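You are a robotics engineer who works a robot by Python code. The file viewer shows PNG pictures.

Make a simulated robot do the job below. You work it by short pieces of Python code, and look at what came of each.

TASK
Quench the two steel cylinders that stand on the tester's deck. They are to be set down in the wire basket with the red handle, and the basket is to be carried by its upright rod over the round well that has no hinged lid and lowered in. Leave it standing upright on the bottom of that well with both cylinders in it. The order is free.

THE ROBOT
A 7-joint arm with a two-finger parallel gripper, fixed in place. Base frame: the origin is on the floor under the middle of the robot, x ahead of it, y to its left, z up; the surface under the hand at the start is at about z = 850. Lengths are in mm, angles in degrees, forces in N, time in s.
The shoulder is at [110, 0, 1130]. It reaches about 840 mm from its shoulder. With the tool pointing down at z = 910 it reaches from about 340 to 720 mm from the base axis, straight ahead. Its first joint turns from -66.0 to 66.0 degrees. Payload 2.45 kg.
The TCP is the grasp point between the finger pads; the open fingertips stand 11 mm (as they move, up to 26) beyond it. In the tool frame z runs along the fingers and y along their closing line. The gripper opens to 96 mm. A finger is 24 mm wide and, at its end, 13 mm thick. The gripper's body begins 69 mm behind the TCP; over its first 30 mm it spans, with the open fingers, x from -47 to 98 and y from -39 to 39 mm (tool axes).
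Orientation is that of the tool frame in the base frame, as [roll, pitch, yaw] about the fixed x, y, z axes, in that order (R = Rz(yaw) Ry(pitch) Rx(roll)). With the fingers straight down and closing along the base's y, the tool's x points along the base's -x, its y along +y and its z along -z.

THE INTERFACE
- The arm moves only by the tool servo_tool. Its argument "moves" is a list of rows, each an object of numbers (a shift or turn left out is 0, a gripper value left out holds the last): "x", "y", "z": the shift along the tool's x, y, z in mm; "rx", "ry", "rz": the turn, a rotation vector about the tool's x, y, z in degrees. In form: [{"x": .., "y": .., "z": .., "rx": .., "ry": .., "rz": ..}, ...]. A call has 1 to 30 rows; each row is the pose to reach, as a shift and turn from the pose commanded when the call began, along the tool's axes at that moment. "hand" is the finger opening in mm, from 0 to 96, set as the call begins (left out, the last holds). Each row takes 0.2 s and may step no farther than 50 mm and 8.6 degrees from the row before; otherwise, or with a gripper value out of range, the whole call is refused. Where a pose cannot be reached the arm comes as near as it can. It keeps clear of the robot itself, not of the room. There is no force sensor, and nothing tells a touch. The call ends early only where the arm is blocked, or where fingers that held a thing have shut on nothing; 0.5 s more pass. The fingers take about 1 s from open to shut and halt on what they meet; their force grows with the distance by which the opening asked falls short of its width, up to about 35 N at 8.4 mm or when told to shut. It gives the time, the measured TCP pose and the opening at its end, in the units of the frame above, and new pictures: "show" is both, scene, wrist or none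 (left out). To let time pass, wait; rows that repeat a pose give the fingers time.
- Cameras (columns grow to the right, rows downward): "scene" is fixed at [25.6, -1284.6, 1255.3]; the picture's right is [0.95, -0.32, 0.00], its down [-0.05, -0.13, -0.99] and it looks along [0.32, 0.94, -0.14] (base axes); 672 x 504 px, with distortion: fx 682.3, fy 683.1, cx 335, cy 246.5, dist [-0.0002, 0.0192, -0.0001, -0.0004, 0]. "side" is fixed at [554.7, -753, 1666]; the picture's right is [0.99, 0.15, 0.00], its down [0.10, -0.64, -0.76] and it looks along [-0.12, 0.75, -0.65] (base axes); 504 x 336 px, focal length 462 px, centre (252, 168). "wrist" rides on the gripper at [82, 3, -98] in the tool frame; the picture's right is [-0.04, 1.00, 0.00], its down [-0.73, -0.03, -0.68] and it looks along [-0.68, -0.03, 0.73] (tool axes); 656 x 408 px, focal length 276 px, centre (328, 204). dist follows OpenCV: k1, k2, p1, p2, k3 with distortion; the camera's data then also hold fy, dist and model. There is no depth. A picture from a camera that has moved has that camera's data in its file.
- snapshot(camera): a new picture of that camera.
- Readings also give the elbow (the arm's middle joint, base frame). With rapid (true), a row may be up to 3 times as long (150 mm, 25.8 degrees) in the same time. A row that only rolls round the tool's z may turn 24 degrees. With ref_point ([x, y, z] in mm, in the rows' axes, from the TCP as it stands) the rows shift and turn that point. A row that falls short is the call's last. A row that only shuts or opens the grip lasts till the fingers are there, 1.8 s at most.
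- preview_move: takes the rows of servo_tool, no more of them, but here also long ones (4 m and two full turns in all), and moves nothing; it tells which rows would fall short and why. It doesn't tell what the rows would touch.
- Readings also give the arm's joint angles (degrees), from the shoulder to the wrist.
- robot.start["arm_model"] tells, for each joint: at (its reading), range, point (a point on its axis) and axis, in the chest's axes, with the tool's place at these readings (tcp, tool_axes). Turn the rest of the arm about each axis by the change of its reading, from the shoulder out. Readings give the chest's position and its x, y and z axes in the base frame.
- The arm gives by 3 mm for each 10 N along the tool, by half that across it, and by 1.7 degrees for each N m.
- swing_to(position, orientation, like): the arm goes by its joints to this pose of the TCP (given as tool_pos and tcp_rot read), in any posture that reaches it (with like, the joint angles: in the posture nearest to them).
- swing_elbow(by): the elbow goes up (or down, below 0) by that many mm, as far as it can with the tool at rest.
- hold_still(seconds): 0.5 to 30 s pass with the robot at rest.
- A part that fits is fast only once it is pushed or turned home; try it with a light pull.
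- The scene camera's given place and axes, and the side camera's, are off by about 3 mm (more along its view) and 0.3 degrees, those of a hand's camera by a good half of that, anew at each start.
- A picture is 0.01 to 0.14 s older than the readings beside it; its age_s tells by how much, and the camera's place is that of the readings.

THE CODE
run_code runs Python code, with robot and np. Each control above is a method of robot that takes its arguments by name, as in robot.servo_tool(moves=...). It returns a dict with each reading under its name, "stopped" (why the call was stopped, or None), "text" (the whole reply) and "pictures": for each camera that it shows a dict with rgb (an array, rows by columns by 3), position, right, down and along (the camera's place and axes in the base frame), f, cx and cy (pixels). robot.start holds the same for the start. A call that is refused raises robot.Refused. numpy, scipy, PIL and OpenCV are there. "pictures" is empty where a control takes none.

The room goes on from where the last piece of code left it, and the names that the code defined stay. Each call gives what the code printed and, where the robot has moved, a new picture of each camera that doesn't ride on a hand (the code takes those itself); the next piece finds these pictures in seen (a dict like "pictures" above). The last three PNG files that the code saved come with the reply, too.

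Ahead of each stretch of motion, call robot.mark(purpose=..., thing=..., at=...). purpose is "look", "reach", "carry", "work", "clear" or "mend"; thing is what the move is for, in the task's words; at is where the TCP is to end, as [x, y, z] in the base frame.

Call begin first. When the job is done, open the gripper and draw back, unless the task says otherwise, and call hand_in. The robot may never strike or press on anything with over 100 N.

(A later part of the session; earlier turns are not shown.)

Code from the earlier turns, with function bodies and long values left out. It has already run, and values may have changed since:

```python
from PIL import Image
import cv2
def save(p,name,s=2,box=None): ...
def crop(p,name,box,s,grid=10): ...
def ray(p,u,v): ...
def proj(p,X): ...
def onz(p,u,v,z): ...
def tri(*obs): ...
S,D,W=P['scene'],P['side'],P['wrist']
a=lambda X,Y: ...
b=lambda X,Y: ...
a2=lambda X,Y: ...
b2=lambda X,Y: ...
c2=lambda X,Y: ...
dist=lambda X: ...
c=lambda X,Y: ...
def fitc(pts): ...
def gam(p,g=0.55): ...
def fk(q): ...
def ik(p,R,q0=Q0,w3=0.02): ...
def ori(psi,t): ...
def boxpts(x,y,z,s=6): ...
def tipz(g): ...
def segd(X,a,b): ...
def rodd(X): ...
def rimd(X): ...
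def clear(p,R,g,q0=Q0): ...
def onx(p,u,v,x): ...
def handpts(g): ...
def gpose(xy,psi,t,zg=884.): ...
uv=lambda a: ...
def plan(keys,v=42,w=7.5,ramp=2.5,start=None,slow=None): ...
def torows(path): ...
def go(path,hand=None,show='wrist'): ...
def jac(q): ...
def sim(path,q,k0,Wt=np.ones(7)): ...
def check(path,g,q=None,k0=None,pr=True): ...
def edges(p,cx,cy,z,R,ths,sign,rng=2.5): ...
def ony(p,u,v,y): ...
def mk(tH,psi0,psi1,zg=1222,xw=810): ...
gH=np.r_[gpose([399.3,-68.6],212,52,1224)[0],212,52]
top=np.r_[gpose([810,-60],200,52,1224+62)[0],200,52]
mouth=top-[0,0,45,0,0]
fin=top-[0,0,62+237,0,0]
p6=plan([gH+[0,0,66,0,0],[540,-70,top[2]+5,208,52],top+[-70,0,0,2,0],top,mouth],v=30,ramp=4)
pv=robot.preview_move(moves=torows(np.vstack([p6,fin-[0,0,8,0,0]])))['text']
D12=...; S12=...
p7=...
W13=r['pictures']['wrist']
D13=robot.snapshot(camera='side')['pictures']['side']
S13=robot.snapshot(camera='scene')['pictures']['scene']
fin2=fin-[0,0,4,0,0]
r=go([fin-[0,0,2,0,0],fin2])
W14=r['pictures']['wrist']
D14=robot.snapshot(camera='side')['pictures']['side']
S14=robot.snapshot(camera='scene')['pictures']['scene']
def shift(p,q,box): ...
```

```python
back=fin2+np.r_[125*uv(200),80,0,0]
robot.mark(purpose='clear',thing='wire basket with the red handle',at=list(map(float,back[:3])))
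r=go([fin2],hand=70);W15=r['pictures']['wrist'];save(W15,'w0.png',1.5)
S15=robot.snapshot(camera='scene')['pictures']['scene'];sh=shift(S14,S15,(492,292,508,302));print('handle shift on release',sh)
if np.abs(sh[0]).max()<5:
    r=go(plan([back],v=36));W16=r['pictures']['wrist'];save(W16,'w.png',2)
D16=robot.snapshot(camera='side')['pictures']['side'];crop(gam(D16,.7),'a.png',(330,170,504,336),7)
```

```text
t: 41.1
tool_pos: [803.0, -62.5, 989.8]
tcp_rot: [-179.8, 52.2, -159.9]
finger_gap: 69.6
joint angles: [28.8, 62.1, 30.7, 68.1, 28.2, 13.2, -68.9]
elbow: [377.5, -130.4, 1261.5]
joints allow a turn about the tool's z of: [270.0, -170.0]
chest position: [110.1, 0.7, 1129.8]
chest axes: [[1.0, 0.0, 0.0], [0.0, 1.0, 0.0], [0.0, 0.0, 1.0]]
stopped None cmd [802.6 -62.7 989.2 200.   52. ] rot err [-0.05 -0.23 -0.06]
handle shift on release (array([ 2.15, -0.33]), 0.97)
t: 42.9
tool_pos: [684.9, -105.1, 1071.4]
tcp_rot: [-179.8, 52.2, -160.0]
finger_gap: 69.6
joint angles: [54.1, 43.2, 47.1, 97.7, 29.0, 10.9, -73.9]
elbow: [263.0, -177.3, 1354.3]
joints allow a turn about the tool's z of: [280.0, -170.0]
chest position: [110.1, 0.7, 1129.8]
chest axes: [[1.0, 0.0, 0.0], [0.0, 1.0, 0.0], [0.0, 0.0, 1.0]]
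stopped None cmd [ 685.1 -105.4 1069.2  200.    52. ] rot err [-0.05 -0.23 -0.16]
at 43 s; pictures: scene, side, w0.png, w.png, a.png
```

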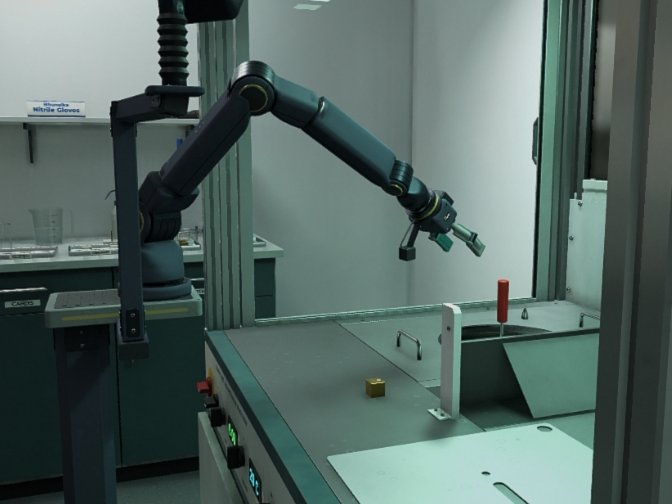

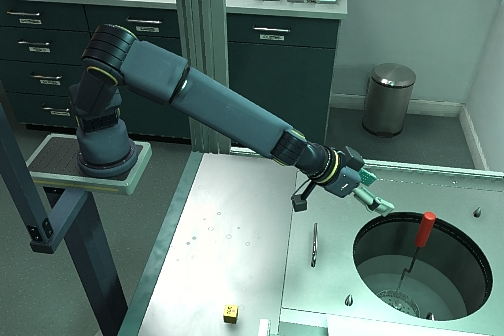

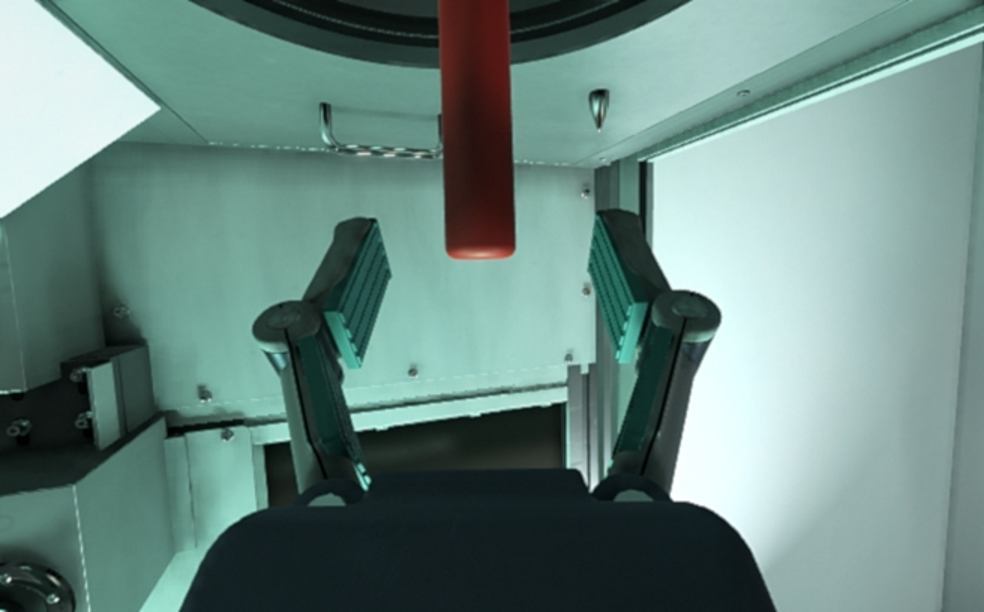

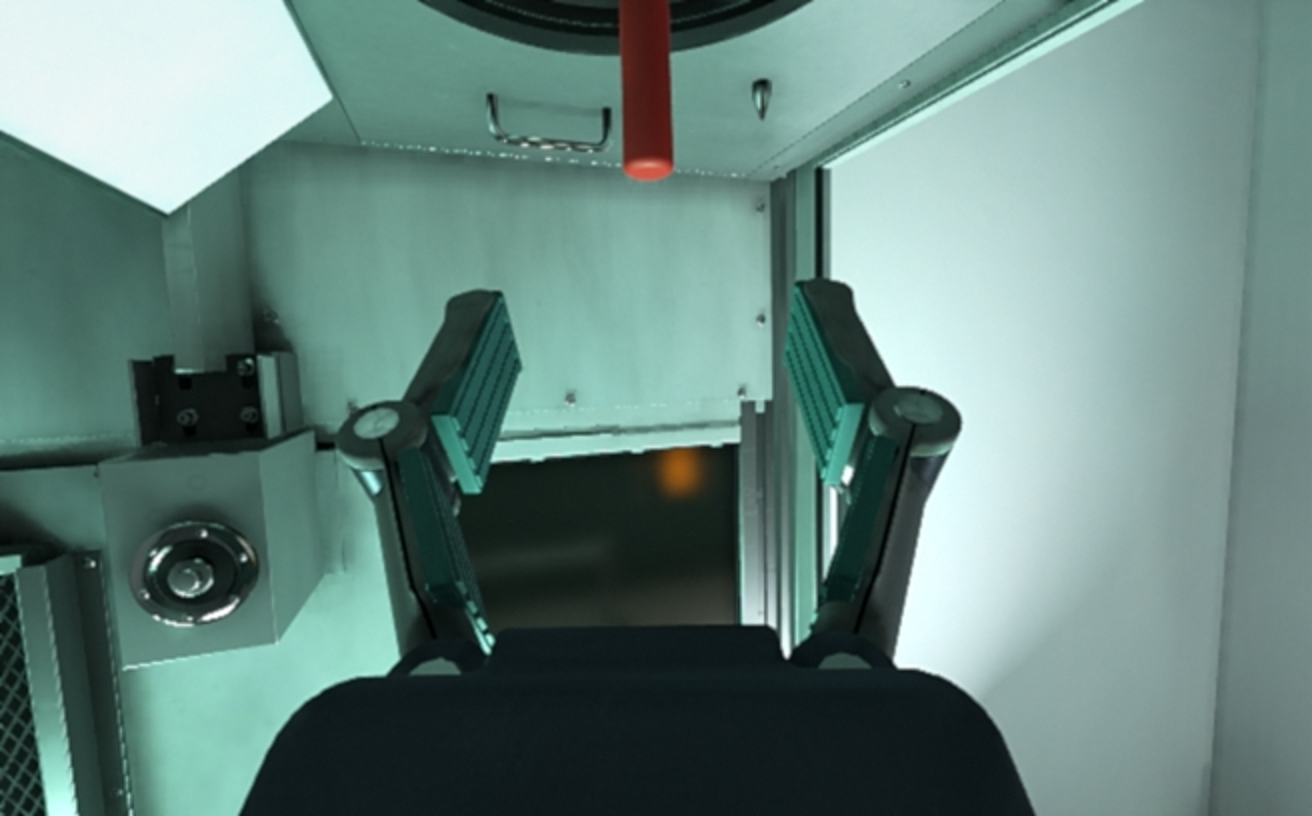

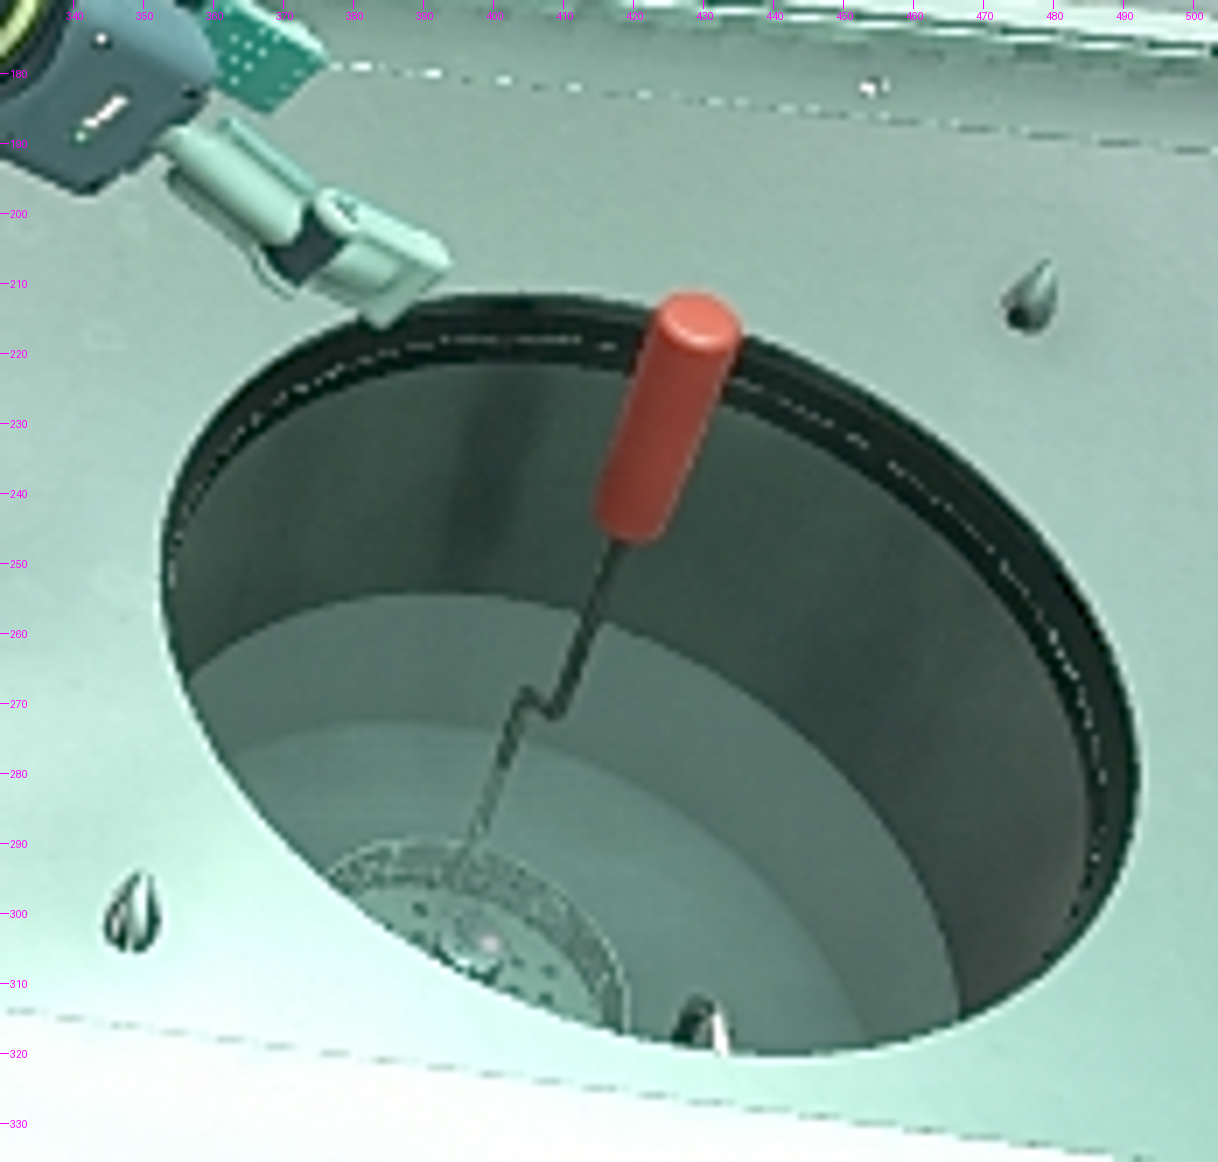

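```python
def avg(cam,n=8):
    ps=[robot.snapshot(camera=cam)['pictures'][cam] for _ in range(n)];p=dict(ps[0]);p['rgb']=np.mean([q['rgb'] for q in ps],0).round().astype(np.uint8);return p
S17=avg('scene');D17=avg('side')
crop(S17,'b.png',(470,265,540,345),10)
def enh(p,box,s=11):
    a_=p['rgb'][box[1]:box[3],box[0]:box[2]].astype(float);a_=np.clip((a_-45)*2.2,0,255).astype(np.uint8)
    return np.array(Image.fromarray(a_).resize((a_.shape[1]*s,a_.shape[0]*s),Image.BICUBIC))
Image.fromarray(np.hstack([enh(D14,(368,272,428,322)),enh(D17,(368,272,428,322))])).save('a.png')
e=lambda X,Y:(D17,330+X/7,170+Y/7)
Tp=tri(e(698,319),(W16,324,84),(W15,481/1.5,252/1.5),(S17,503.5,281));print('handle top',Tp)
print('two-camera top',tri(e(698,319),(S17,503.5,281)),'handle bottom',tri(e(630,520),(S17,502,321.5)))
x,y,z=onz(*e(698,319),Tp[0][2])
print('side cam: top',(x,y,z),'upper bend if upright',onz(*e(556,714),z-190))
print('rim',fitc([onz(*e(*q),z-372) for q in [(325,875),(365,850),(430,838),(500,853),(560,893),(605,945),(627,1005)]]))
print('far cylinder dot',onz(*e(490,943),z-377))
print('near cylinder top would be at px',proj(D17,[x-7,y-16,z-377]))
print('cube shift',shift(D,D17,(218,300,242,326)),shift(S,S17,(361,374,389,400)))
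```

```text
handle top (array([815.1, -60.4, 979.5]), [6.1, 2.6, 1.5, 3.7])
two-camera top (array([816.1, -57.7, 980.4]), [4.5, 4.5]) handle bottom (array([816.4, -58.3, 892.5]), [3.7, 3.7])
side cam: top (np.float64(813.3790047099785), np.float64(-52.8899248011229), np.float64(979.5)) upper bend if upright [814.29780164 -51.13082812 789.5       ]
rim (array([820.4, -32.5,  59.7]), np.float64(0.9))
far cylinder dot [834.36159638 -12.88577252 602.5       ]
near cylinder top would be at px [[390.67062117 322.25827051]]
cube shift (array([0.07, 0.01]), 0.998) (array([-0.07,  0.1 ]), 0.973)
at 43 s; pictures: b.png, a.png
```

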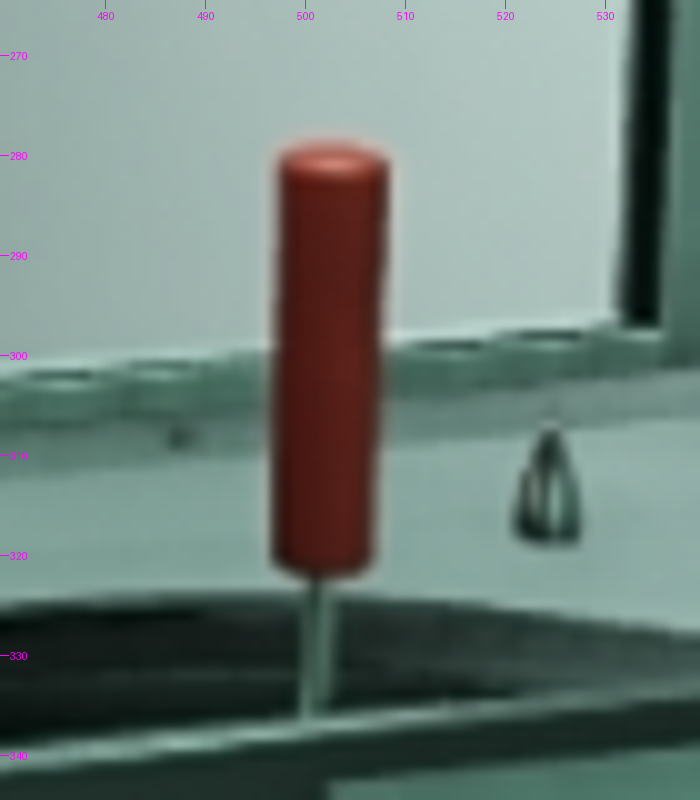

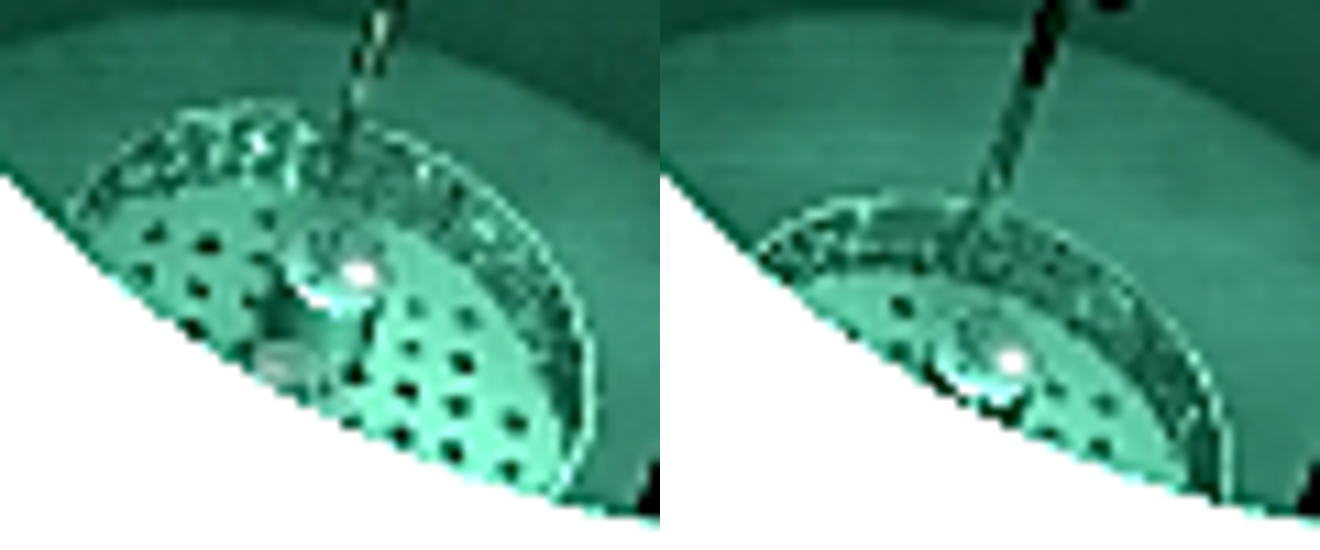

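Request:
hand_in()

```text
Handed in.
```

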